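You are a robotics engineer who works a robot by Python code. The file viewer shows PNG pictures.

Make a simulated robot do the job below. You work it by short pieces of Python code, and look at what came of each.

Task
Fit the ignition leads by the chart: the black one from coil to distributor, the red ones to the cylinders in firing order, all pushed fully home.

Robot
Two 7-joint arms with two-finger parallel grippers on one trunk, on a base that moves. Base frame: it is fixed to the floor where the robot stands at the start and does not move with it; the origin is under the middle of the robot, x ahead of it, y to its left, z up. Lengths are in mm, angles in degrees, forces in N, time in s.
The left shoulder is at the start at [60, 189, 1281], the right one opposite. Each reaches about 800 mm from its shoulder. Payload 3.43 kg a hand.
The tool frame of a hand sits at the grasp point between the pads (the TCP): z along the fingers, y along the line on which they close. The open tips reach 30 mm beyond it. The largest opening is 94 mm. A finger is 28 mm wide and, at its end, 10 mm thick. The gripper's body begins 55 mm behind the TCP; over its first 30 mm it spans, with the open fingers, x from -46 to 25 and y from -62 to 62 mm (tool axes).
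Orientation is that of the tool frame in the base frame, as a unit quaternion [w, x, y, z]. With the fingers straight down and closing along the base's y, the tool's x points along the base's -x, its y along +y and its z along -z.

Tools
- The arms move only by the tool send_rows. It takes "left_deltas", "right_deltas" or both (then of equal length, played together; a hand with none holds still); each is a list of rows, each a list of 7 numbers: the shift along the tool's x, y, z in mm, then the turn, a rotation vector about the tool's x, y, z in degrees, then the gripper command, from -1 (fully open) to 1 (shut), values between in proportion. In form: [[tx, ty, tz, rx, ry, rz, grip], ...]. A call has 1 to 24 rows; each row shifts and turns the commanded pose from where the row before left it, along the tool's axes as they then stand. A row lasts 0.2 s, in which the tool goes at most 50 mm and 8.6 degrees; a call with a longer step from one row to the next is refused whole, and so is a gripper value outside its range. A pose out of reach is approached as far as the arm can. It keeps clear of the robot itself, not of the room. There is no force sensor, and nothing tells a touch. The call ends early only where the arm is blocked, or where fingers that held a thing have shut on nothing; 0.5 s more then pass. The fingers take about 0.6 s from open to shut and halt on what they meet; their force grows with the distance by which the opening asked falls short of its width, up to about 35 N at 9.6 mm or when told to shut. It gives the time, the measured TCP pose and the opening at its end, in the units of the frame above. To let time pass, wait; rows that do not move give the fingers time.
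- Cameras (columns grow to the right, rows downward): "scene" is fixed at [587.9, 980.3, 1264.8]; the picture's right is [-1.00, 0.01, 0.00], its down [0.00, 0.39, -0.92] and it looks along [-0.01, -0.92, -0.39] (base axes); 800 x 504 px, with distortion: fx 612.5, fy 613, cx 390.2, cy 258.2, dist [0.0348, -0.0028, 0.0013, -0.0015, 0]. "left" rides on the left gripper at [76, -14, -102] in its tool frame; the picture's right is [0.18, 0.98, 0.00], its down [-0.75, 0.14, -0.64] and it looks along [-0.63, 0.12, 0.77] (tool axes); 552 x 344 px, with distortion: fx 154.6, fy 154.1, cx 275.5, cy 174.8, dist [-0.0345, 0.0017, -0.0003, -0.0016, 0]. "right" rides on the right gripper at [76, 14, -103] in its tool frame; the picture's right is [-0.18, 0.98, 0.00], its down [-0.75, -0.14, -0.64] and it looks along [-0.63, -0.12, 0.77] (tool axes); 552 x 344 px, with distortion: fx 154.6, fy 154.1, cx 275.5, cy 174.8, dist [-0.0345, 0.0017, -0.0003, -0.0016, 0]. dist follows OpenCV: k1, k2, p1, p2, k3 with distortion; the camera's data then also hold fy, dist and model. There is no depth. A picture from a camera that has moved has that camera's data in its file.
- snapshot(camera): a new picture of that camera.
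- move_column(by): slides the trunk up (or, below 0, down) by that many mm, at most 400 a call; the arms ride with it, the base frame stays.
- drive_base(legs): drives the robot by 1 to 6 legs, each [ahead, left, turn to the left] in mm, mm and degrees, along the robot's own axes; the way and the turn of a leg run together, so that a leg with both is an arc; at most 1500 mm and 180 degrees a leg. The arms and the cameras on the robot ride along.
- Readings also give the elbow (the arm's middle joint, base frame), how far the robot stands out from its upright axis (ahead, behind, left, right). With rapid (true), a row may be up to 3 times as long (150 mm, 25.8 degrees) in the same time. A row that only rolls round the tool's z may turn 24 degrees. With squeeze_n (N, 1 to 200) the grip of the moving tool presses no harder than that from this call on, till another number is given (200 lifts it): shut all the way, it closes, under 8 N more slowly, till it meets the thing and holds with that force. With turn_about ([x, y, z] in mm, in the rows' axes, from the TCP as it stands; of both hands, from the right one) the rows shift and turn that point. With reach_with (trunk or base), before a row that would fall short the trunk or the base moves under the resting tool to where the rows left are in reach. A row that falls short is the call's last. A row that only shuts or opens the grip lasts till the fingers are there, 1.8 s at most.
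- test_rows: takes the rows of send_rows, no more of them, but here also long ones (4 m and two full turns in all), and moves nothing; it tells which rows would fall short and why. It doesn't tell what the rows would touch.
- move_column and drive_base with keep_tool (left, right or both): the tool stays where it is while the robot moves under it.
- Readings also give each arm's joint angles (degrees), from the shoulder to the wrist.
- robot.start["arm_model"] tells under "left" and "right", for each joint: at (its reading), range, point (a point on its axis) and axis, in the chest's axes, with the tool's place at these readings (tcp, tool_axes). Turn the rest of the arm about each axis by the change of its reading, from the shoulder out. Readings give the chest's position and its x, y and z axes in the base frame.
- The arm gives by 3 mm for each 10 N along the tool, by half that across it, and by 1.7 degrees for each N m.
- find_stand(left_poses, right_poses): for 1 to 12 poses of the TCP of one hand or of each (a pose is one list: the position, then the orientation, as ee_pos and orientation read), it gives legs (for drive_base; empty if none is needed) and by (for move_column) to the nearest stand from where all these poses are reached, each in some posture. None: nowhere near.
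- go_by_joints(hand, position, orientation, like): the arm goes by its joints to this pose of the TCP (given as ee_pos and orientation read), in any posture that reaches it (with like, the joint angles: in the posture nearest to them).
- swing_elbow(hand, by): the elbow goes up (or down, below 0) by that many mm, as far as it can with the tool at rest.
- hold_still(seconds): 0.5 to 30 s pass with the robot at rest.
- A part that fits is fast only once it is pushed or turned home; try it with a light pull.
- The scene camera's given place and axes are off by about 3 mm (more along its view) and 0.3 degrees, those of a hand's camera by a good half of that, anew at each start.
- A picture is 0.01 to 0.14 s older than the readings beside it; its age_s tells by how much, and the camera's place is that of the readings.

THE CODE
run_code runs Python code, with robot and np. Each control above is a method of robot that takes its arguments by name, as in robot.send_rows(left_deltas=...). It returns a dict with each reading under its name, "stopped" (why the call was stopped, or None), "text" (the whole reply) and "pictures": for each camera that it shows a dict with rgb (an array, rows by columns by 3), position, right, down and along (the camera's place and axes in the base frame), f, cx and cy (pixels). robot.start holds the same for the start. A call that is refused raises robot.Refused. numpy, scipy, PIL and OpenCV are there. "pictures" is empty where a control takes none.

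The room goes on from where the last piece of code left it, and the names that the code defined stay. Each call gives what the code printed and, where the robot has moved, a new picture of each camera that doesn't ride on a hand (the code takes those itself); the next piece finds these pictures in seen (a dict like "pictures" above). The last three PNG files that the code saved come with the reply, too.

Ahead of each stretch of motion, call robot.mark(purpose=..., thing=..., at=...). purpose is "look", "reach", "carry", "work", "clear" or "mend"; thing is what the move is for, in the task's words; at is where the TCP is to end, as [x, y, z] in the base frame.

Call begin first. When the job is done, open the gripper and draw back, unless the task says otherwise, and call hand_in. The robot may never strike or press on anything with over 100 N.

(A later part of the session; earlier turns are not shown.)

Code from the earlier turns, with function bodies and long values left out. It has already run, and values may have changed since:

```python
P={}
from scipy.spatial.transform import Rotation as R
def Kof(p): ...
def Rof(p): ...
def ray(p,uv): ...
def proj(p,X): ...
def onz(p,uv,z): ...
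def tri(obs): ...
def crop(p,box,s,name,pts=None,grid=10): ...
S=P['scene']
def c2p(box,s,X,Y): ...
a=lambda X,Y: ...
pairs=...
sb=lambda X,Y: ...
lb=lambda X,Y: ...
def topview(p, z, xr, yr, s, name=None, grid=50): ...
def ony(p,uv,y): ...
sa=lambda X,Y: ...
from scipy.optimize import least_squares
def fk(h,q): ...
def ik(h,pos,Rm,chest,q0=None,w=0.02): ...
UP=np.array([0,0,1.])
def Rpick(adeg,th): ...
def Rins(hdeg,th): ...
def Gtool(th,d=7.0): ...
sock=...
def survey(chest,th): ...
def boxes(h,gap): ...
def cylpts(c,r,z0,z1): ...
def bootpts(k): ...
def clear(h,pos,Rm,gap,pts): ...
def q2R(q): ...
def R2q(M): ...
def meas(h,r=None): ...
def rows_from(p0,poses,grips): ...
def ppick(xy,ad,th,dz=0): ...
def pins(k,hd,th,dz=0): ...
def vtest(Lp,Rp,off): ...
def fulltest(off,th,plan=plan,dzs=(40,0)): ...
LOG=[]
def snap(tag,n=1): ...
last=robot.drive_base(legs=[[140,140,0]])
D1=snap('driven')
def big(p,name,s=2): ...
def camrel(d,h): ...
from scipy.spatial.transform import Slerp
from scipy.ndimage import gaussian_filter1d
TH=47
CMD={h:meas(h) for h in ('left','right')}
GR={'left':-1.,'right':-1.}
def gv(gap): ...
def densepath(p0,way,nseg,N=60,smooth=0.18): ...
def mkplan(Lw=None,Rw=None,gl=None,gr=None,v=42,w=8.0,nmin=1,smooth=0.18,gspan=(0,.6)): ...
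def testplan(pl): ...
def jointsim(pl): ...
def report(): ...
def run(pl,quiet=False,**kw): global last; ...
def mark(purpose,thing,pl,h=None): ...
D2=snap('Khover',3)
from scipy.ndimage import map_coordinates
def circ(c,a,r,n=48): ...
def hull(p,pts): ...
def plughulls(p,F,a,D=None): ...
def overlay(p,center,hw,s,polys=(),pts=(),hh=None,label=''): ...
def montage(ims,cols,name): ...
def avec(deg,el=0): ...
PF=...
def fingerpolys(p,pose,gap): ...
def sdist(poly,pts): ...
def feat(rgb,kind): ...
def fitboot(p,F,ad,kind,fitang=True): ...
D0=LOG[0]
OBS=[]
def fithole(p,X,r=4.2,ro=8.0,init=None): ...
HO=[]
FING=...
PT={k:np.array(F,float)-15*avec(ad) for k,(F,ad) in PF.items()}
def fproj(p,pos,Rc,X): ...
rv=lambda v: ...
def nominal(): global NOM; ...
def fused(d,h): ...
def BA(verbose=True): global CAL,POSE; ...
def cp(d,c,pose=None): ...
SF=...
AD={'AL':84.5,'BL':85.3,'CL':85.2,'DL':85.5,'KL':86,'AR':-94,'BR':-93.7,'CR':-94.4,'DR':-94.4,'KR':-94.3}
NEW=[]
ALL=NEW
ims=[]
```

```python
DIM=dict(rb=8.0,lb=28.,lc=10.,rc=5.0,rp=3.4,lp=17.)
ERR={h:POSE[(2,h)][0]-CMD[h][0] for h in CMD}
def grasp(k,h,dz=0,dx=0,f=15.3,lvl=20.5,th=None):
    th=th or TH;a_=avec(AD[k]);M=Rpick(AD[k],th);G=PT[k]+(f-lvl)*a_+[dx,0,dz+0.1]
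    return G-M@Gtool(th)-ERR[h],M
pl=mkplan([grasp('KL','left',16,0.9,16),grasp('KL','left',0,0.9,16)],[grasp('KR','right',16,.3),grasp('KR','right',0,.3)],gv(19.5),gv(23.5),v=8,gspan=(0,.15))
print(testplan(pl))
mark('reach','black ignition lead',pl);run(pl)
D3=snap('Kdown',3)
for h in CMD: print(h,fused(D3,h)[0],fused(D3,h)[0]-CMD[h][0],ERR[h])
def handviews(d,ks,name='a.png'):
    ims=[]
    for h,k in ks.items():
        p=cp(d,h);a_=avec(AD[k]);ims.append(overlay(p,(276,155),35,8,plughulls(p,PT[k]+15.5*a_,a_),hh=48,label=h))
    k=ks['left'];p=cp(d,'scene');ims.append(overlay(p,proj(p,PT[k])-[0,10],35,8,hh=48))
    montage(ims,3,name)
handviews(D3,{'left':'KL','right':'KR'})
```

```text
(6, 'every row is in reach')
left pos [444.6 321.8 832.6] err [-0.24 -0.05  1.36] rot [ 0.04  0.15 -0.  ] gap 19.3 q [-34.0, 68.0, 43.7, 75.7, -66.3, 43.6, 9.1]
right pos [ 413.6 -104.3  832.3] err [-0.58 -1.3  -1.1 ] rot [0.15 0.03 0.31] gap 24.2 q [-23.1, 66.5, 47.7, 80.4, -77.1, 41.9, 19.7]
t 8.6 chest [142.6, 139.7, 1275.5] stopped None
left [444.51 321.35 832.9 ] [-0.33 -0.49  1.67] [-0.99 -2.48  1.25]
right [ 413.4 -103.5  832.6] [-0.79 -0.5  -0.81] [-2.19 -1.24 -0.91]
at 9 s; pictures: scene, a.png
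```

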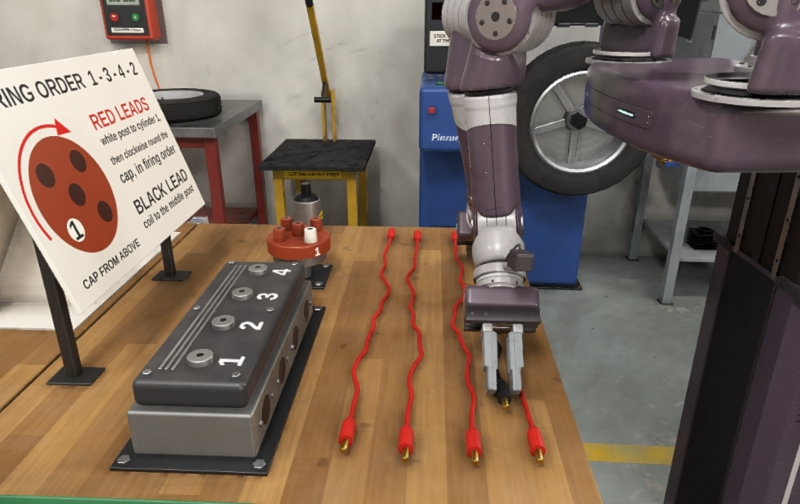

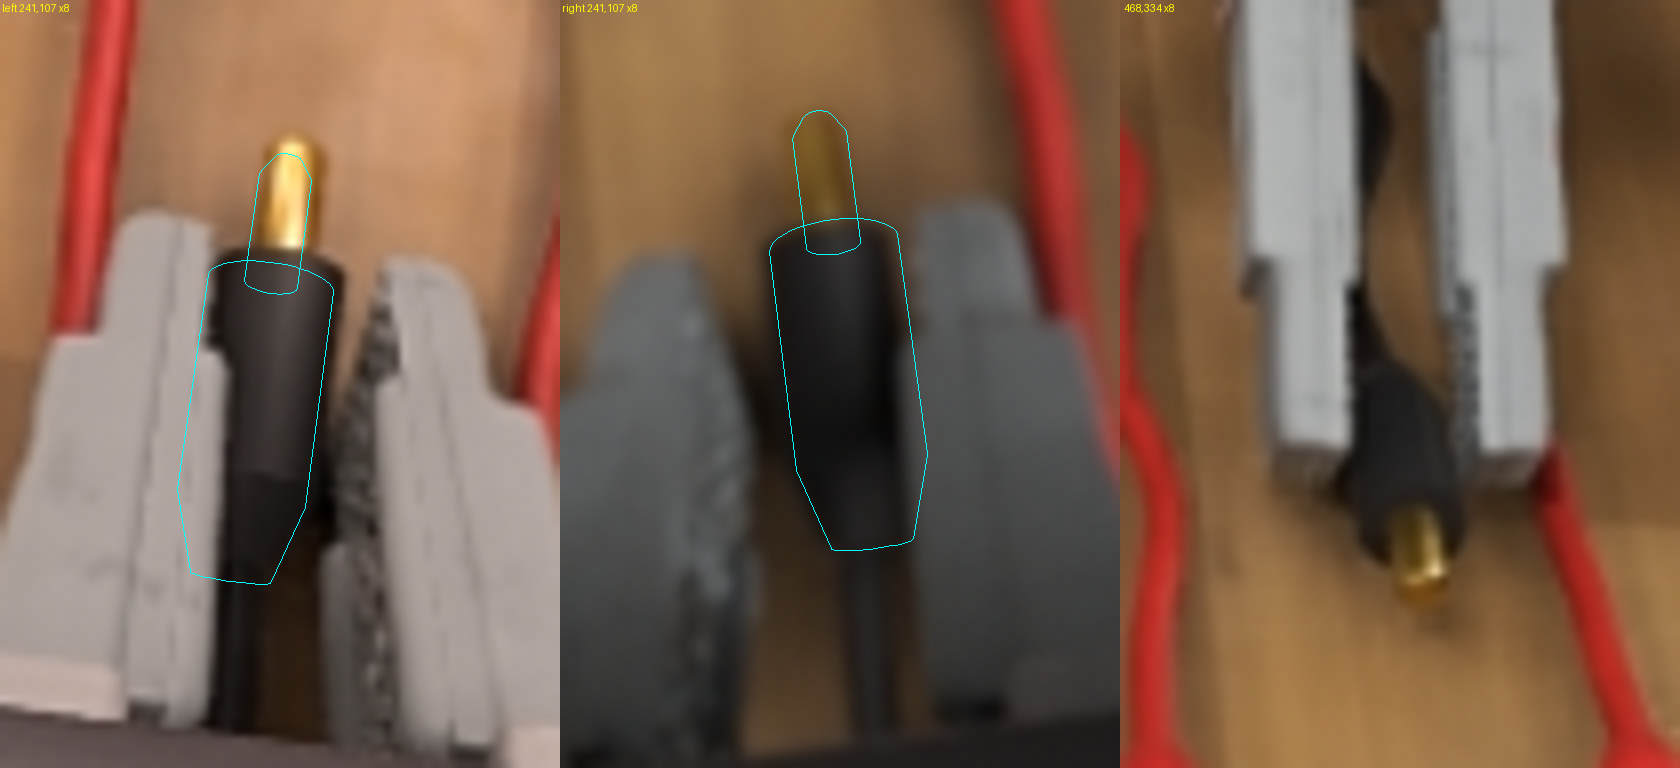

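```python
def grip(gl=None,gr=None,**kw):
    global last
    a={}
    for h,g in (('left',gl),('right',gr)):
        if g is not None: a[h+'_deltas']=[[0,0,0,0,0,0,g]];GR[h]=g
    last=robot.send_rows(**a,**kw);report()
grip(1,1)
D4=snap('Kgrip',3)
def tcam(d,h):
    p=dict(d[h]);p['position']=CAL[h][0];p['right'],p['down'],p['along']=CAL[h][1];return p
def atool(th): return np.array([np.cos(np.radians(th)),0,np.sin(np.radians(th))])
HELD={h:(Gtool(TH)+20.5*atool(TH),atool(TH)) for h in CMD}
def heldviews(d,name='a.png'):
    montage([overlay(tcam(d,h),(276,150),35,8,plughulls(tcam(d,h),*HELD[h]),hh=48,label=h) for h in CMD],2,name)
heldviews(D4)
def gpose(G,M,th=None): return np.array(G,float)-M@Gtool(th or TH),M
def ins(k,hd,dz,h,th=None,dxy=(0,0)):
    M=Rins(hd,th or TH);return PT[k]+[dxy[0],dxy[1],dz]-M@HELD[h][0]-ERR[h],M
ERR={'left':np.array([-.9,-1.8,1.3]),'right':np.array([-1.4,-.6,-.8])}
Lw=[gpose((452,322,890),Rpick(95,30)),gpose((590,175,985),Rpick(140,-15)),ins('mid',-5,62,'left',dxy=(-12,14)),ins('mid',-5,30,'left')]
Rw=[gpose((422,-112,890),Rpick(-100,22)),gpose((590,-180,995),Rpick(-150,-10)),ins('coil',12,60,'right',dxy=(-14,0)),ins('coil',12,32,'right')]
pl=mkplan(Lw,Rw,smooth=.25);print(testplan(pl));jointsim(pl)
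```

```text
left pos [444.3 322.2 832.4] err [-0.54  0.35  1.16] rot [0.04 0.08 0.15] gap 15.3 q [-34.0, 67.9, 43.9, 75.7, -66.6, 43.6, 9.6]
right pos [ 413.8 -104.4  832.6] err [-0.38 -1.4  -0.8 ] rot [ 0.04  0.09 -0.16] gap 15.2 q [-22.8, 66.5, 47.4, 80.5, -76.5, 41.9, 19.3]
t 9.2 chest [142.5, 139.7, 1275.5] stopped None
(19, 'every row is in reach')
left J5 [-68. -69. -68. -65. -60. -53. -46. -37. -24.  -2.  19.  28.  33.  43.
  56.  70.  83.  91.  95.] 
 J6 [ 41.  37.  32.  28.  23.  20.  16.  12.   8.   5.   6.   5.   1.  -5.
 -11. -16. -21. -24. -24.] 
 end [-42.  78.   1.  63.  95. -24. -66.   0.] maxerr 0.1
right J5 [-80. -87. -93. -96. -94. -89. -82. -71. -26.  14.  32.  45.  58.  71.
  84.  94. 103. 107. 108.] 
 J6 [39. 34. 28. 22. 18. 13. 10.  6.  4.  8. 11. 14. 16. 18. 20. 23. 25. 26.
 26.] 
 end [  26.   49.   35.   69.  108.   26. -139.    0.] maxerr 0.2
at 9 s; pictures: scene, a.png
```

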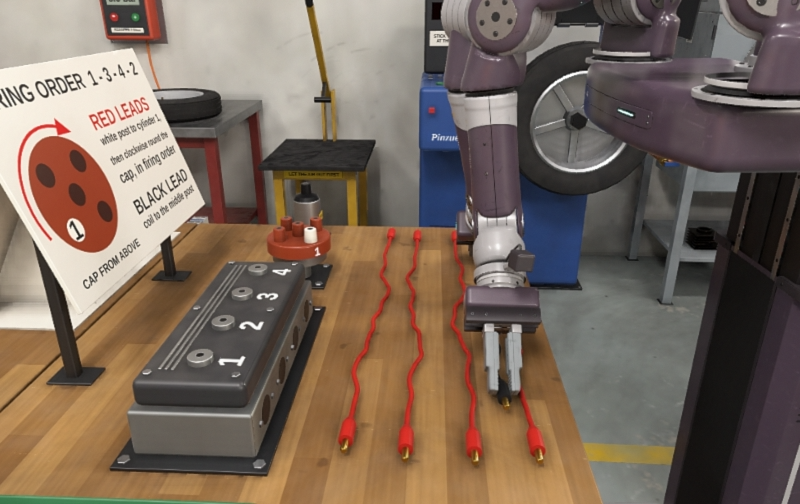

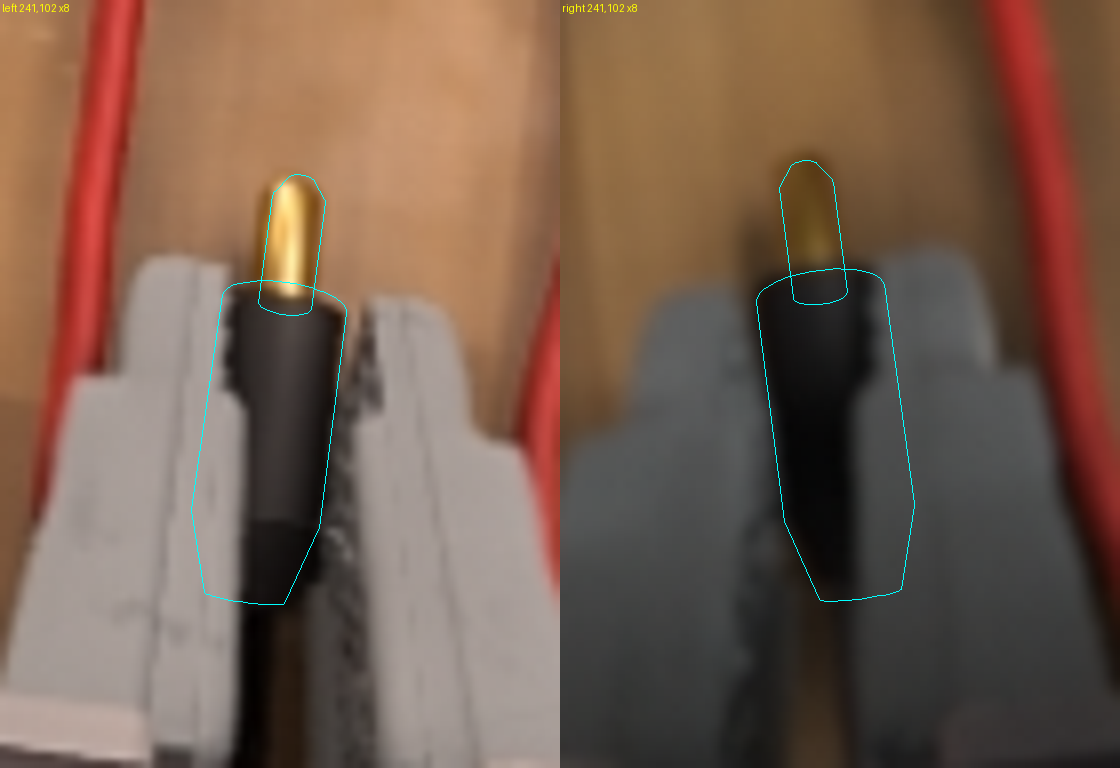

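```python
def sl(M0,M1,t): return Slerp([0,1],R.from_matrix([M0,M1]))(t).as_matrix()
ML0,MR0=CMD['left'][1],CMD['right'][1];ML1,MR1=Rins(-3,TH),Rins(10,TH)
for bias in (0,4,8):
    Lw=[gpose((452,322,890),sl(ML0,ML1,.17)),gpose((590,175,985),sl(ML0,ML1,.6)),ins('mid',-3,62,'left',dxy=(-12,14)),ins('mid',-3,30,'left')]
    Rw=[gpose((422,-108,890),rv([0,bias/2,0])@sl(MR0,MR1,.2)),gpose((590,-180,995),rv([0,bias,0])@sl(MR0,MR1,.62)),ins('coil',10,60,'right',dxy=(-14,0)),ins('coil',10,32,'right')]
    pl=mkplan(Lw,Rw,smooth=.25);print(bias,testplan(pl));jointsim(pl)
def span(pl):
    T={h:np.array([p+M@(HELD[h][0]-40*HELD[h][1]) for p,M in pl[h][0]]) for h in pl};print('span',np.linalg.norm(T['left']-T['right'],axis=1).round(0))
span(pl)
```

```text
0 (18, 'every row is in reach')
left J5 [-68. -70. -72. -71. -69. -66. -63. -61. -60. -59. -59. -61. -63. -65.
 -66. -67. -66. -64.] 
 J6 [42. 39. 35. 32. 30. 27. 25. 23. 22. 21. 20. 20. 20. 22. 24. 26. 28. 29.] 
 end [-42.  66.  38.  27. -64.  29.  93.   0.] maxerr 0.0
right J5 [ -79.  -84.  -89.  -94.  -98. -100. -101. -100.  -99.  -98.  -97.  -94.
  -91.  -87.  -82.  -78.  -76.  -75.] 
 J6 [ 40.  36.  33.  30.  26.  21.  17.  11.   6.   1.  -4.  -8. -12. -16.
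 -20. -23. -24. -24.] 
 end [ 26.  43.  48.  59. -75. -24.  46.   0.] maxerr 0.0
4 (18, 'every row is in reach')
left J5 [-68. -70. -72. -71. -68. -66. -63. -61. -60. -59. -60. -61. -63. -65.
 -66. -67. -66. -64.] 
 J6 [42. 38. 35. 32. 30. 27. 25. 23. 22. 21. 20. 20. 20. 22. 24. 26. 28. 29.] 
 end [-42.  66.  38.  27. -64.  29.  93.   0.] maxerr 0.0
right J5 [-78. -83. -87. -90. -92. -93. -91. -89. -85. -83. -83. -81. -78. -74.
 -69. -65. -63. -63.] 
 J6 [ 40.  36.  32.  29.  25.  21.  16.  12.   7.   2.  -3.  -7. -12. -16.
 -21. -25. -27. -26.] 
 end [ 26.  54.  22.  80. -63. -26.  32.   0.] maxerr 0.0
8 (18, 'every row is in reach')
left J5 [-68. -71. -72. -71. -68. -66. -63. -61. -60. -59. -60. -61. -63. -65.
 -66. -67. -66. -64.] 
 J6 [42. 38. 35. 32. 29. 27. 25. 23. 22. 21. 20. 20. 20. 22. 24. 26. 28. 29.] 
 end [-42.  66.  38.  27. -64.  29.  93.   0.] maxerr 0.0
right J5 [ -78.  -81.  -84.  -86.  -86.  -85.  -81.  -75.  -66.  -48. -137. -114.
 -101.  -91.  -82.  -75.  -71.  -70.] 
 J6 [ 40.  36.  32.  29.  25.  21.  17.  13.   8.   4.  -3.  -7. -11. -15.
 -19. -23. -25. -25.] 
 end [ 26.  46.  40.  66. -70. -25.  41.   0.] maxerr 0.7
span [408. 402. 395. 386. 376. 367. 358. 348. 338. 325. 309. 289. 268. 246.
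 224. 202. 186. 181.]
at 9 s; pictures: scene
```

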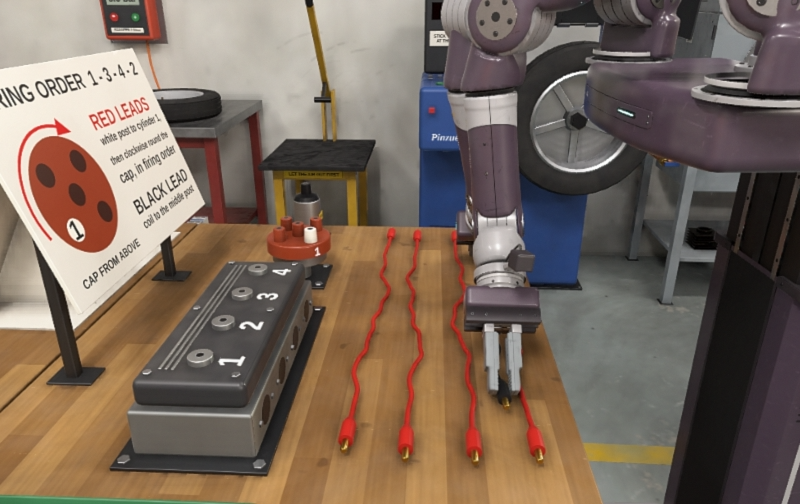

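```python
bias=3
Lw=[gpose((452,322,895),sl(ML0,ML1,.17)),gpose((595,170,1000),sl(ML0,ML1,.6)),ins('mid',-3,72,'left',dxy=(-8,14)),ins('mid',-3,29,'left')]
Rw=[gpose((422,-108,895),rv([0,bias/2,0])@sl(MR0,MR1,.2)),gpose((595,-182,1008),rv([0,bias,0])@sl(MR0,MR1,.62)),ins('coil',10,68,'right',dxy=(-10,0)),ins('coil',10,31,'right')]
pl=mkplan(Lw,Rw,smooth=.25);t=testplan(pl);print(t)
assert t[1].startswith('every')
mark('carry','black lead to the coil and the middle post',pl);run(pl)
D5=snap('Kover',3)
big(D5['left'],'a.png');big(D5['right'],'b.png')
def pose_of(d,h):
    i=[k for k,x in enumerate(LOG) if x is d][0];return POSE.get((i,h)) or fused(d,h)
def insviews(d,ks,name='c.png',cams=None):
    ims=[]
    for h,k in ks.items():
        t,M=pose_of(d,h);F=t+M@HELD[h][0];a_=M@HELD[h][1];o='right' if h=='left' else 'left'
        for c in cams or (h,'scene',o):
            p=cp(d,c);ims.append(overlay(p,proj(p,PT[k]+[0,0,22]),32,7,list(plughulls(p,F,a_))+[proj(p,circ(PT[k],UP,4.2)),proj(p,circ(PT[k],UP,14 if k[0]=='c' and k!='coil' else 10))],hh=40,label=f'{k} {c}'))
    montage(ims,3,name)
insviews(D5,{'left':'mid','right':'coil'})
```

```text
(18, 'every row is in reach')
left pos [723.3 -30.5 967.3] err [ 0.93 -1.46  1.64] rot [ 0.14  0.14 -0.15] gap 15.3 q [-42.5, 66.0, 38.0, 27.4, -65.2, 28.5, 93.2]
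right pos [ 729.3 -214.1  990.7] err [-0.55 -0.92  0.52] rot [-0.13 -0.14  0.06] gap 15.1 q [25.9, 54.8, 20.5, 81.3, -60.9, -27.3, 30.0]
t 14.0 chest [143.7, 137.6, 1277.3] stopped None
at 14 s; pictures: scene, a.png, b.png, c.png
```

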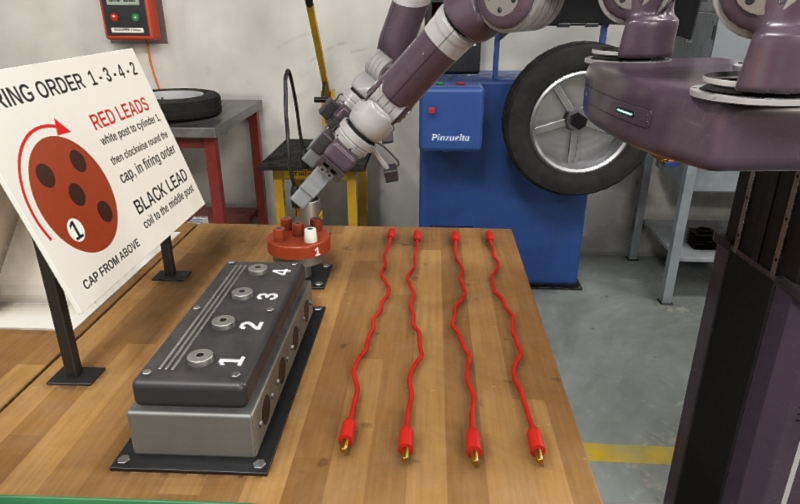

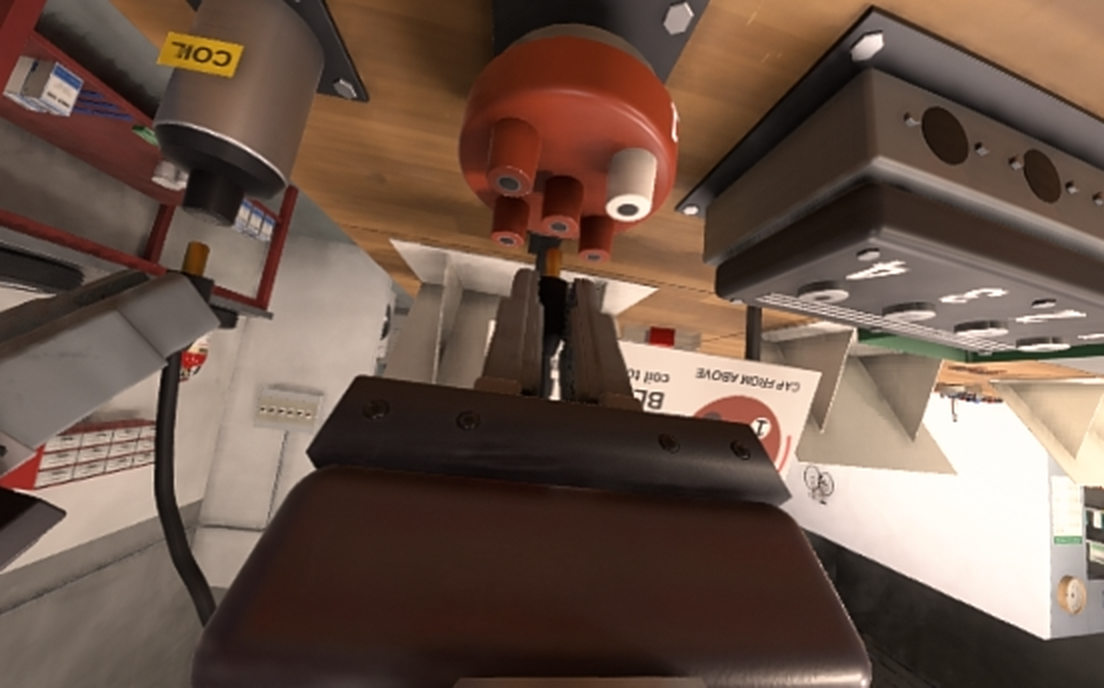

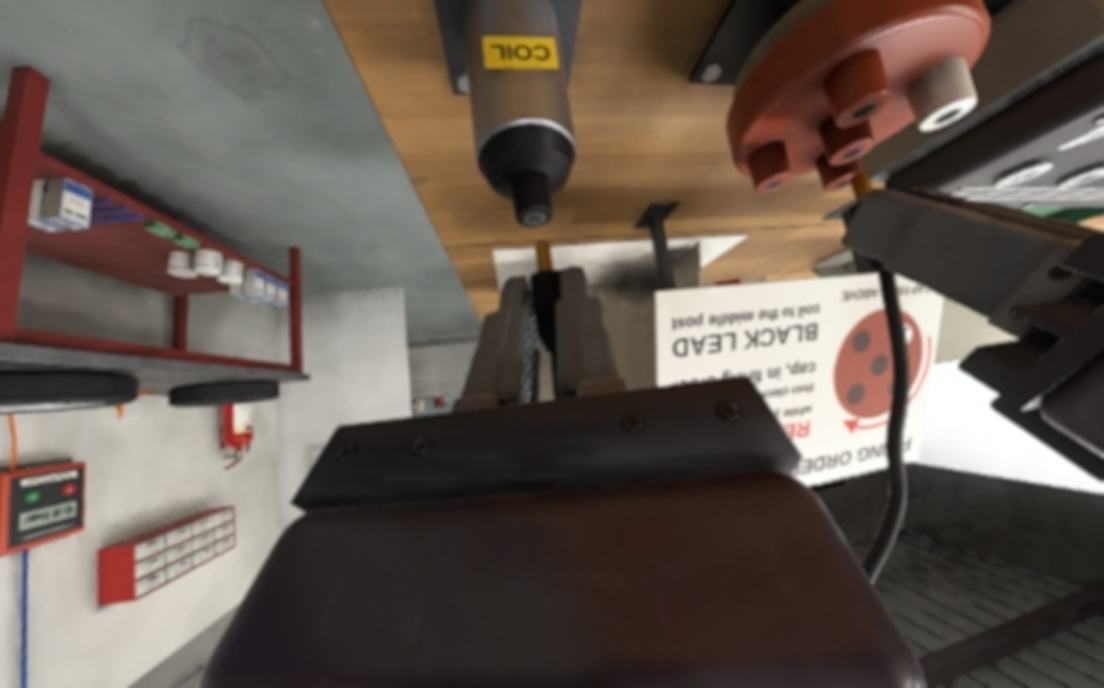

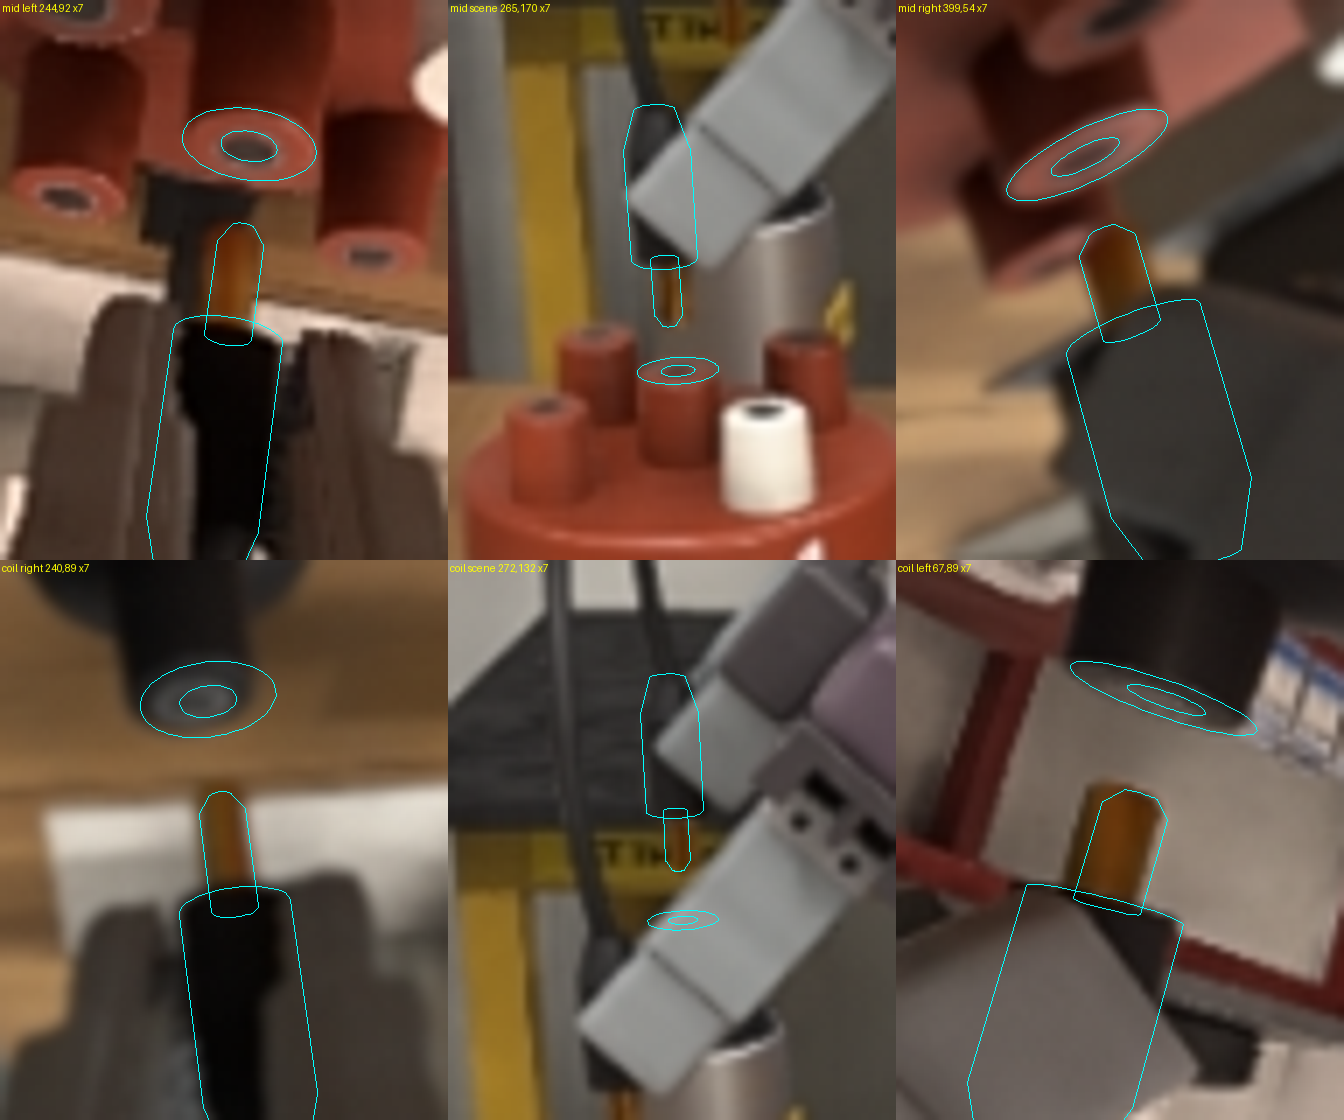

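```python
def idx(d): return [k for k,x in enumerate(LOG) if x is d][0]
def addholes(d,spec,name='a.png',init={}):
    global ALL
    i=idx(d);ims=[];ALL=[o for o in ALL if not(o[0]==i and o[1] in spec)]
    for c,ks in spec.items():
        p=cp(d,c)
        for k in ks:
            uv=fithole(p,PT[k],ro=7.5,init=init.get((c,k)));ALL.append((i,c,k,uv,0.25,np.zeros(3)));print(c,k,uv-proj(p,PT[k]))
            ims.append(overlay(p,uv,15,8,[proj(p,circ(PT[k],UP,14 if k in('c1','c2','c3','c4') else 9.5))+uv-proj(p,PT[k])],[uv],label=c+k))
    montage(ims,6,name)
addholes(D5,{'left':['mid','p1','p2','p3','p4','c4'],'right':['mid','p1','p2','p4']})
def enh(p,g=2.5):
    q=dict(p);q['rgb']=np.clip(p['rgb'].astype(float)*g,0,255).astype(np.uint8);return q
montage([crop(enh(D5['right']),(250,92,286,140),14,None,grid=5),crop(enh(D5['left']),(84,92,124,140),14,None,grid=5),crop(enh(S,2),(292,172,322,205),14,None,grid=5)],3,'b.png')
```

```text
left mid [-0.25  0.54]
left p1 [-0.31  0.98]
left p2 [-0.22  0.99]
left p3 [-0.18  0.44]
left p4 [0.04 0.67]
left c4 [0.43 1.04]
right mid [-0.54  0.58]
right p1 [-0.27  0.95]
right p2 [-0.71  1.02]
right p4 [-0.24  0.29]
at 14 s; pictures: a.png, b.png
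```

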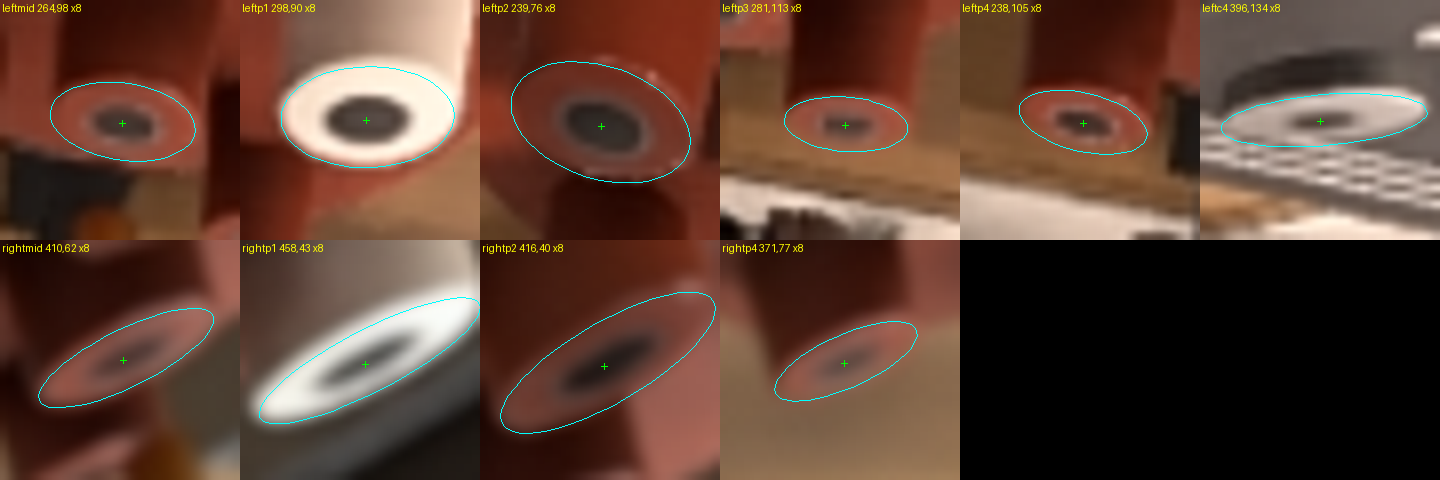

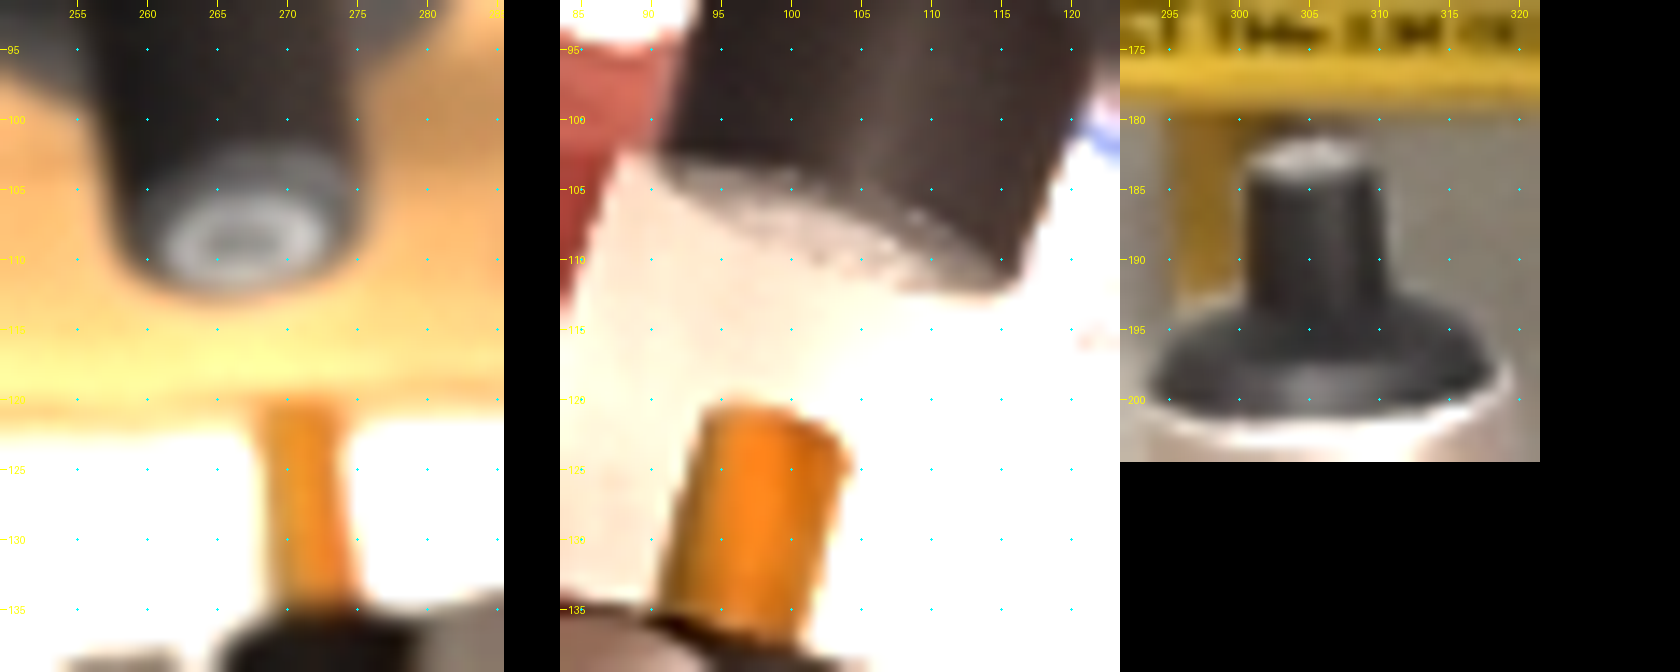

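```python
i5=idx(D5)
ALL=[o for o in ALL if o[2]!='coil']+[(0,'scene','coil',np.array([305.2,183.]),.3,np.zeros(3)),(i5,'right','coil',np.array([266.8,108.7]),.3,np.zeros(3)),(i5,'left','coil',np.array([103.6,107.4]),.5,np.zeros(3))]
BA()
def pinlat(p,F,a_,s0=3,s1=13,rng=3.0):
    # lateral offset (px) of the pin from the model, by its two colour edges
    A=proj(p,F+a_*s0);B=proj(p,F+a_*s1);t=(B-A)/np.linalg.norm(B-A);n=np.array([-t[1],t[0]])
    c=proj(p,circ(F+a_*(s0+s1)/2,a_,DIM['rp']))@n;w=(c.max()-c.min())/2
    us=np.arange(-w-rng-3,w+rng+3,.1);prof=[]
    for s in np.linspace(0,1,9):
        q=A+(B-A)*s+np.outer(us,n);prof.append(np.stack([map_coordinates(p['rgb'][...,k].astype(float),[q[:,1],q[:,0]],order=3) for k in range(3)],1))
    prof=np.array(prof);g=np.linalg.norm(np.gradient(gaussian_filter1d(prof,3,axis=1),axis=1),axis=2).mean(0)
    best=max(((np.interp(o-ww,us,g)*np.interp(o+ww,us,g),o,ww) for o in np.arange(-rng,rng,.05) for ww in np.arange(w-.3,w+.5,.1)))
    return (A+B)/2+n*best[1],n,best[1],best[2]-w,w/DIM['rp']
def locpin(d,h,k,cams,manual={},update=True):
    t,M=pose_of(d,h);F=t+M@HELD[h][0];a_=M@HELD[h][1];obs=[]
    for c in cams:
        p=cp(d,c);uv,n,o,dw,sc=pinlat(p,F,a_,rng=2 if c=='scene' else 3.5)
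        if c in manual: uv=uv+n*(manual[c]-o);o=manual[c]
        obs.append((p,uv,n));print(f'  {h} pin in {c}: off {o:.2f}px n {n} dw {dw:.2f} px/mm {sc:.2f}')
    u=M[:,1];v=np.cross(a_,u)
    def res(x):
        X=F+a_*8+u*x[0]+v*x[1];return np.r_[[(proj(p,X)-uv)@n/.25 for p,uv,n in obs],x[0]/.7,x[1]/1.]
    s=least_squares(res,[0,0]);dF=u*s.x[0]+v*s.x[1];print('  shift in hand',s.x,'res',s.fun)
    if update: HELD[h]=(HELD[h][0]+M.T@dF,HELD[h][1])
    tip=F+dF+a_*17;print(' ',h,'tip - hole',tip-PT[k],'axis',a_*100);return tip-PT[k]
oL=locpin(D5,'left','mid',['left','scene','right']);oR=locpin(D5,'right','coil',['right','scene','left'])
insviews(D5,{'left':'mid','right':'coil'})
```

```text
rms 0.37064547620427685 cal [[ 0.11  0.89  1.07 -0.03  0.08 -0.28]
 [ 1.16 -0.01 -0.37  0.13 -0.05  0.2 ]
 [-1.51  0.86  1.56  0.17 -0.02 -0.  ]]
(0, 'left') [-0.12  0.3   0.16  0.02 -0.    0.01] [ 475.05  310.28 1105.  ]
(0, 'right') [ 0.21  0.3  -0.23  0.02 -0.   -0.01] [ 281.37  -55.29 1148.36]
(1, 'left') [ 0.17  0.33  0.19 -0.01 -0.01  0.01] [ 614.93  450.   1104.18]
(1, 'right') [ 0.13 -0.04  0.19 -0.02 -0.01  0.04] [ 421.04   84.56 1148.5 ]
(2, 'left') [-0.14 -1.46 -0.05 -0.01  0.   -0.03] [444.22 318.05 866.89]
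(2, 'right') [-0.05 -0.07  0.13 -0.   -0.01 -0.01] [ 409.   -115.11  864.76]
(5, 'left') [-0.09 -0.02 -0.27 -0.03 -0.    0.  ] [722.86 -30.22 966.95]
(5, 'right') [-0.12  0.03 -0.16 -0.01 -0.01 -0.  ] [ 728.65 -213.94  989.91]
AL [635.79 410.23 808.66] [0.58 0.56 0.58]
BL [569.2  425.43 808.66] [0.53 0.56 0.58]
CL [494.07 431.1  808.67] [0.5  0.57 0.58]
DL [424.46 429.81 808.67] [0.5  0.61 0.58]
KL [444.22 336.1  808.66] [0.51 0.58 0.58]
AR [ 580.91 -228.01  808.65] [0.7  0.75 0.58]
BR [ 526.41 -214.21  808.66] [0.62 0.69 0.58]
CR [ 447.91 -208.48  808.66] [0.56 0.67 0.58]
DR [ 376.45 -209.55  808.66] [0.57 0.69 0.59]
KR [ 410.73 -121.99  808.66] [0.56 0.59 0.58]
mid [745.64 -32.19 905.09] [0.55 0.44 0.49]
coil [ 752.36 -212.26  924.5 ] [0.8  0.64 0.59]
p1 [720.86  -3.46 905.11] [0.52 0.45 0.49]
p3 [774.39  -7.41 905.1 ] [0.59 0.47 0.49]
p4 [770.39 -60.92 905.1 ] [0.61 0.46 0.49]
p2 [716.94 -56.99 905.11] [0.54 0.45 0.49]
c1 [796.51 394.65 903.61] [0.66 0.75 0.55]
c2 [790.79 314.88 903.61] [0.57 0.63 0.55]
c3 [785.07 235.11 903.61] [0.53 0.58 0.54]
c4 [779.34 155.34 903.61] [0.54 0.61 0.54]
  left pin in left: off -0.70px n [0.99 0.14] dw 0.40 px/mm 0.97
  left pin in scene: off -1.20px n [-1.    0.07] dw 0.20 px/mm 0.58
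  left pin in right: off 0.80px n [ 0.96 -0.28] dw 0.40 px/mm 1.26
  shift in hand [-0.83 -1.39] res [ 0.05  1.22  0.32 -1.19 -1.39]
  left tip - hole [-0.65  0.05 11.91] axis [  -0.2     0.24 -100.  ]
  right pin in right: off -0.40px n [ 0.99 -0.13] dw 0.20 px/mm 0.99
  right pin in scene: off -1.45px n [-1.    0.06] dw -0.20 px/mm 0.51
  right pin in left: off -1.95px n [0.96 0.29] dw 0.40 px/mm 1.43
  shift in hand [-0.07 -1.68] res [ 0.62  2.38 -0.69 -0.1  -1.68]
  right tip - hole [-1.8   2.07 15.61] axis [   0.44   -0.05 -100.  ]
at 14 s; pictures: c.png
```

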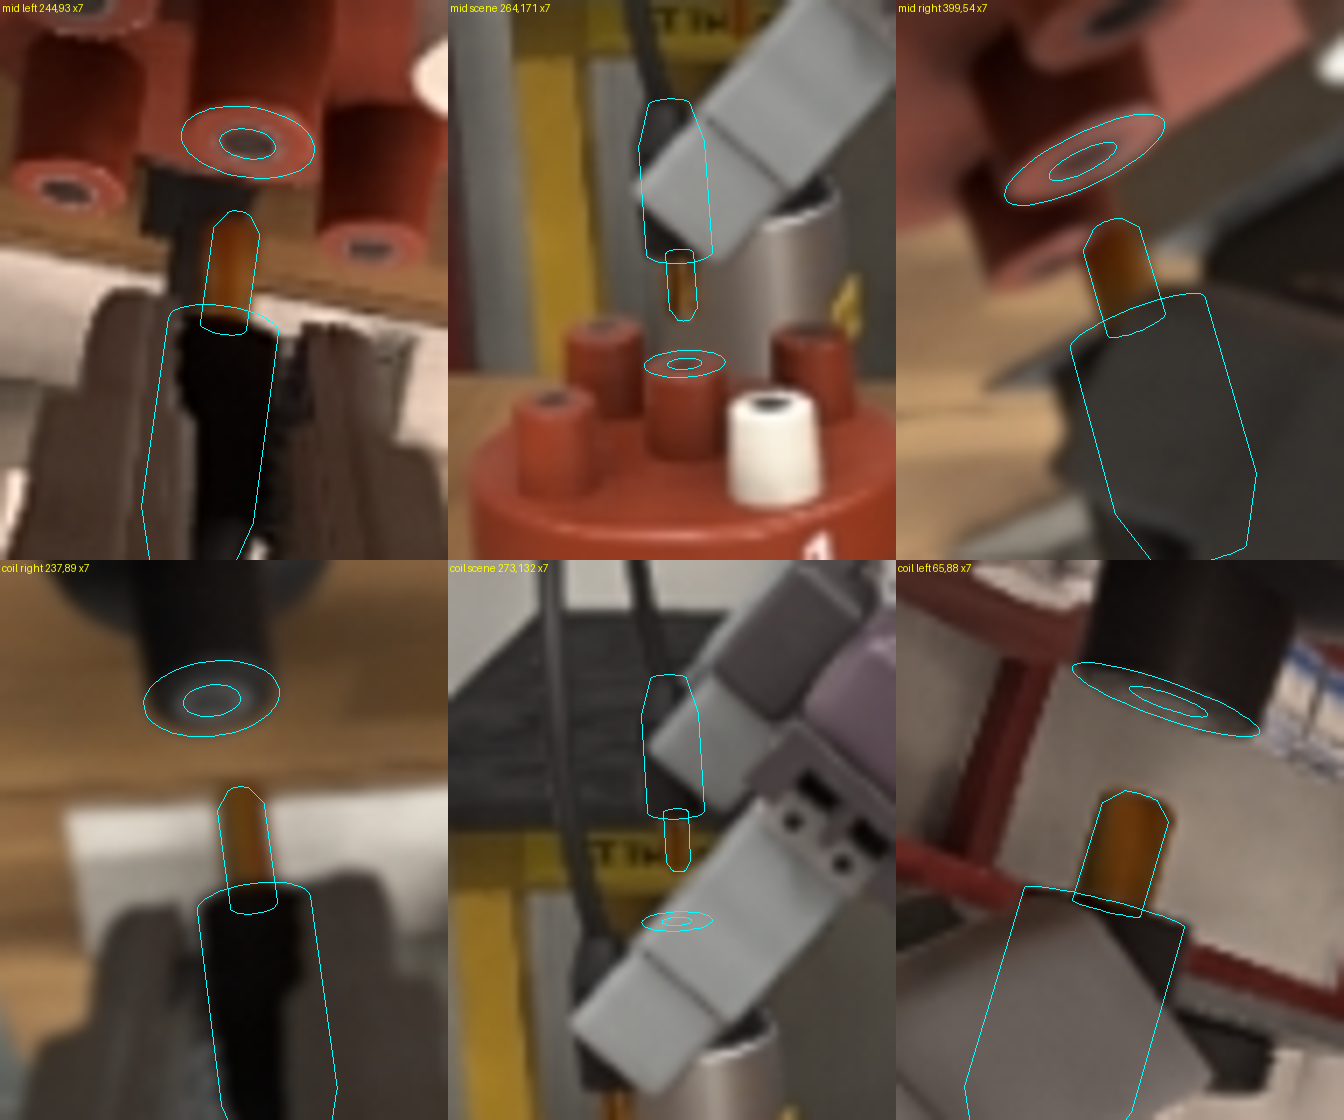

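```python
DIM['rp']=3.5
def rel(h,d): return CMD[h][0]+np.array(d,float),CMD[h][1]
def enter(o,h,depth): return [rel(h,[-o[0],-o[1],-(o[2]-4)]),rel(h,[-o[0],-o[1],-o[2]-depth])]
oL[0]-=.2;oR[0]-=.2
pl=mkplan(enter(oL,'left',4),enter(oR,'right',4),v=4,smooth=.1);print(testplan(pl))
mark('work','black lead plugs into the coil and the middle post',pl);run(pl)
D6=snap('Kenter',3)
addholes(D6,{'left':['p1','p2','p4','c4'],'right':['p1','p2','p4']})
def refine(d,extra=()):
    # hand poses of one view from its hole observations, calibration fixed
    i=idx(d)
    for h in ('left','right'):
        os_=[o for o in ALL if o[0]==i and o[1]==h];p0,M0=fused(d,h)
        def res(x):
            p,M=p0+x[:3],rv(x[3:])@M0;r=[x[:3]/.65,x[3:]/.07]
            if os_: r.append(((fproj(P[h],p+M@CAL[h][0],CAL[h][1]@M.T,np.array([PT[o[2]]+o[5] for o in os_]))-np.array([o[3] for o in os_]))/.3).ravel())
            return np.concatenate(r)
        x=least_squares(res,np.zeros(6),loss='soft_l1',f_scale=2).x;POSE[(i,h)]=(p0+x[:3],rv(x[3:])@M0);print(h,'refined by',x[:3],'actual-cmd',POSE[(i,h)][0]-CMD[h][0])
refine(D6)
oL=locpin(D6,'left','mid',['left','scene','right'],update=False);oR=locpin(D6,'right','coil',['right','left'],update=False)
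insviews(D6,{'left':'mid','right':'coil'})
```

```text
(7, 'every row is in reach')
left pos [723.3 -30.4 950.5] err [ 0.08 -1.31  0.75] rot [ 0.2  -0.08 -0.  ] gap 15.1 q [-42.5, 69.9, 36.3, 25.2, -65.4, 28.6, 93.4]
right pos [ 731.1 -216.   971.2] err [-0.75 -0.75  0.63] rot [-0.13 -0.1   0.05] gap 15.1 q [25.8, 58.2, 20.7, 78.3, -59.9, -27.4, 28.9]
t 15.9 chest [142.6, 138.0, 1276.3] stopped None
left p1 [ 0.32 -1.09]
left p2 [ 0.11 -1.45]
left p4 [-0.44 -1.04]
left c4 [ 0.32 -0.57]
right p1 [0.05 1.4 ]
right p2 [0.   0.17]
right p4 [ 0.68 -0.53]
left refined by [0.67 0.11 0.77] actual-cmd [ 0.71 -1.17  1.4 ]
right refined by [-0.28 -0.53  0.01] actual-cmd [-1.72 -1.18  0.57]
  left pin in left: off -0.05px n [0.99 0.14] dw 0.20 px/mm 0.98
  left pin in scene: off -0.40px n [-1.    0.07] dw 0.10 px/mm 0.58
  left pin in right: off -0.15px n [ 0.96 -0.28] dw -0.20 px/mm 1.29
  shift in hand [-0.19 -0.13] res [-0.51  1.2   0.64 -0.28 -0.13]
  left tip - hole [ 0.36 -0.07 -3.85] axis [  -0.03    0.4  -100.  ]
  right pin in right: off -0.05px n [ 0.99 -0.13] dw 0.00 px/mm 1.01
  right pin in left: off 2.45px n [0.96 0.29] dw 0.40 px/mm 1.46
  shift in hand [-0.15  2.  ] res [ 0.43 -0.45 -0.22  2.  ]
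  right tip - hole [ 1.57 -0.42 -3.22] axis [   0.23   -0.4  -100.  ]
at 16 s; pictures: scene, a.png, c.png
```

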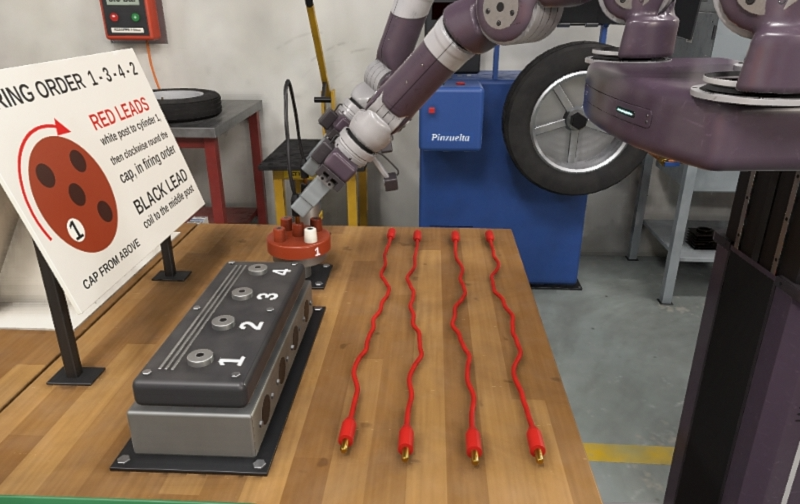

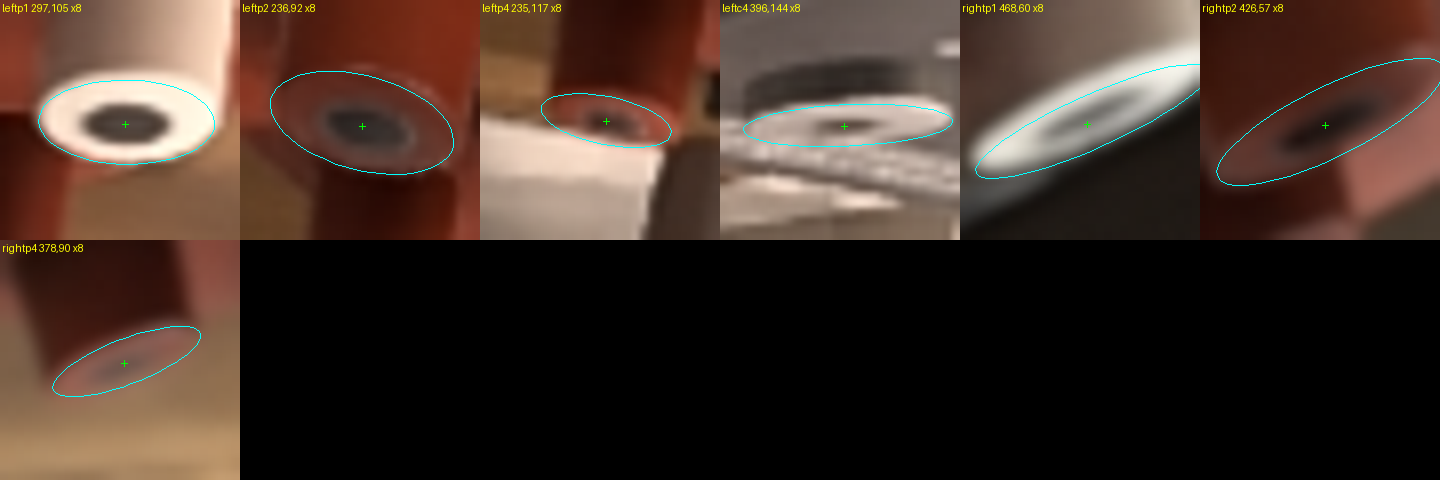

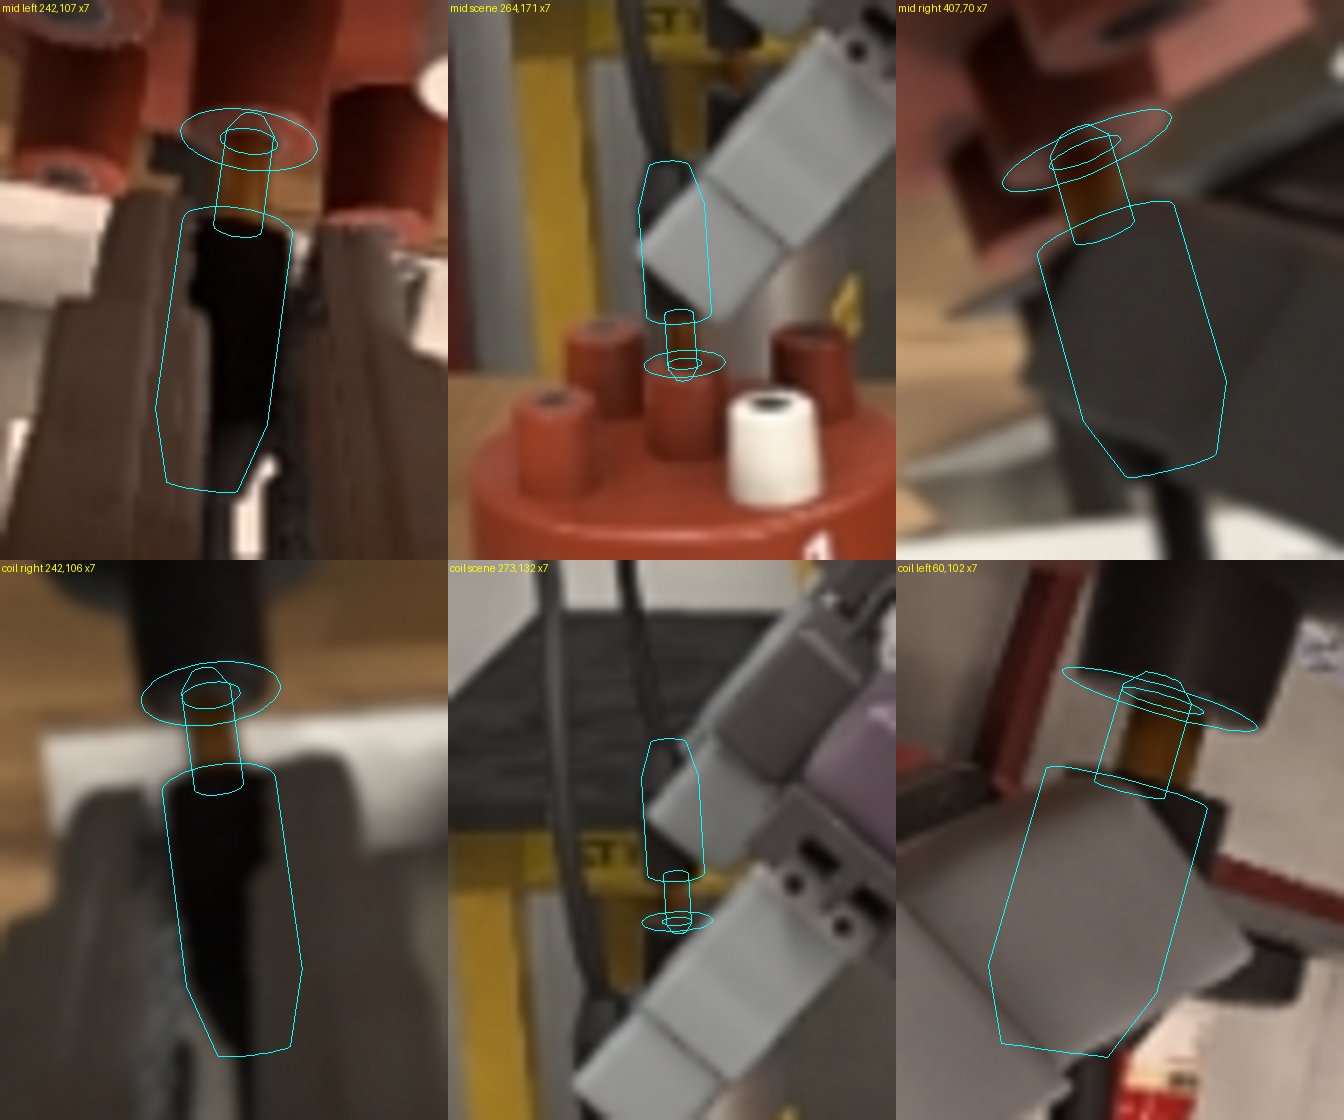

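```python
ALL=[o for o in ALL if o[0]!=idx(D6)]
def hvec(h):
    z=CMD[h][1][:,2].copy();z[2]=0;return z/np.linalg.norm(z)
HOME={'left':rel('left',[0,0,-13.2]),'right':rel('right',[0,0,-13.6])}
def press(h,over): return [HOME[h],(HOME[h][0]-UP*over+hvec(h)*.18*over,HOME[h][1])]
pl=mkplan(press('left',5),press('right',5),v=4,smooth=0);run(pl)
D7=snap('Kpress',3)
def facez(d,ks):
    for h,k in ks.items():
        t,M=pose_of(d,h);print(h,'face - socket',t+M@HELD[h][0]-PT[k],'actual-cmd',t-CMD[h][0])
addholes(D7,{'left':['p1','p2'],'right':['p2']});refine(D7);ALL=[o for o in ALL if o[0]!=idx(D7)]
facez(D7,{'left':'mid','right':'coil'})
insviews(D7,{'left':'mid','right':'coil'})
def rawviews(d,ks,name='b.png',g=1.8):
    ims=[]
    for h,k in ks.items():
        for c in (h,'scene','right' if h=='left' else 'left'):
            p=enh(cp(d,c),g);ims.append(overlay(p,proj(p,PT[k]+[0,0,15]),*((32,7) if c!='scene' else (20,11)),hh=40 if c!='scene' else 25,label=f'{k} {c}'))
    montage(ims,3,name)
rawviews(D7,{'left':'mid','right':'coil'})
```

```text
left pos [723.  -31.6 939.5] err [-1.12 -2.47  7.95] rot [ 0.18 -0.69 -0.  ] gap 15.1 q [-42.6, 73.8, 34.5, 22.8, -66.0, 28.9, 93.8]
right pos [ 729.7 -218.1  957.1] err [-3.03 -3.    5.13] rot [-0.13 -0.87 -0.09] gap 15.1 q [26.0, 61.0, 21.0, 75.8, -58.6, -28.1, 27.5]
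t 17.8 chest [138.2, 139.0, 1278.2] stopped None
left p1 [-1.49 -0.36]
left p2 [-1.2  -0.34]
right p2 [-1.61 -0.17]
left refined by [-0.25  1.08  0.22] actual-cmd [-1.22 -0.84  8.79]
right refined by [-0.54  0.61  0.51] actual-cmd [-3.58 -0.94  6.1 ]
left face - socket [-0.12  0.36  2.61] actual-cmd [-1.22 -0.84  8.79]
right face - socket [-1.07 -0.12  0.97] actual-cmd [-3.58 -0.94  6.1 ]
at 18 s; pictures: scene, a.png, c.png, b.png
```

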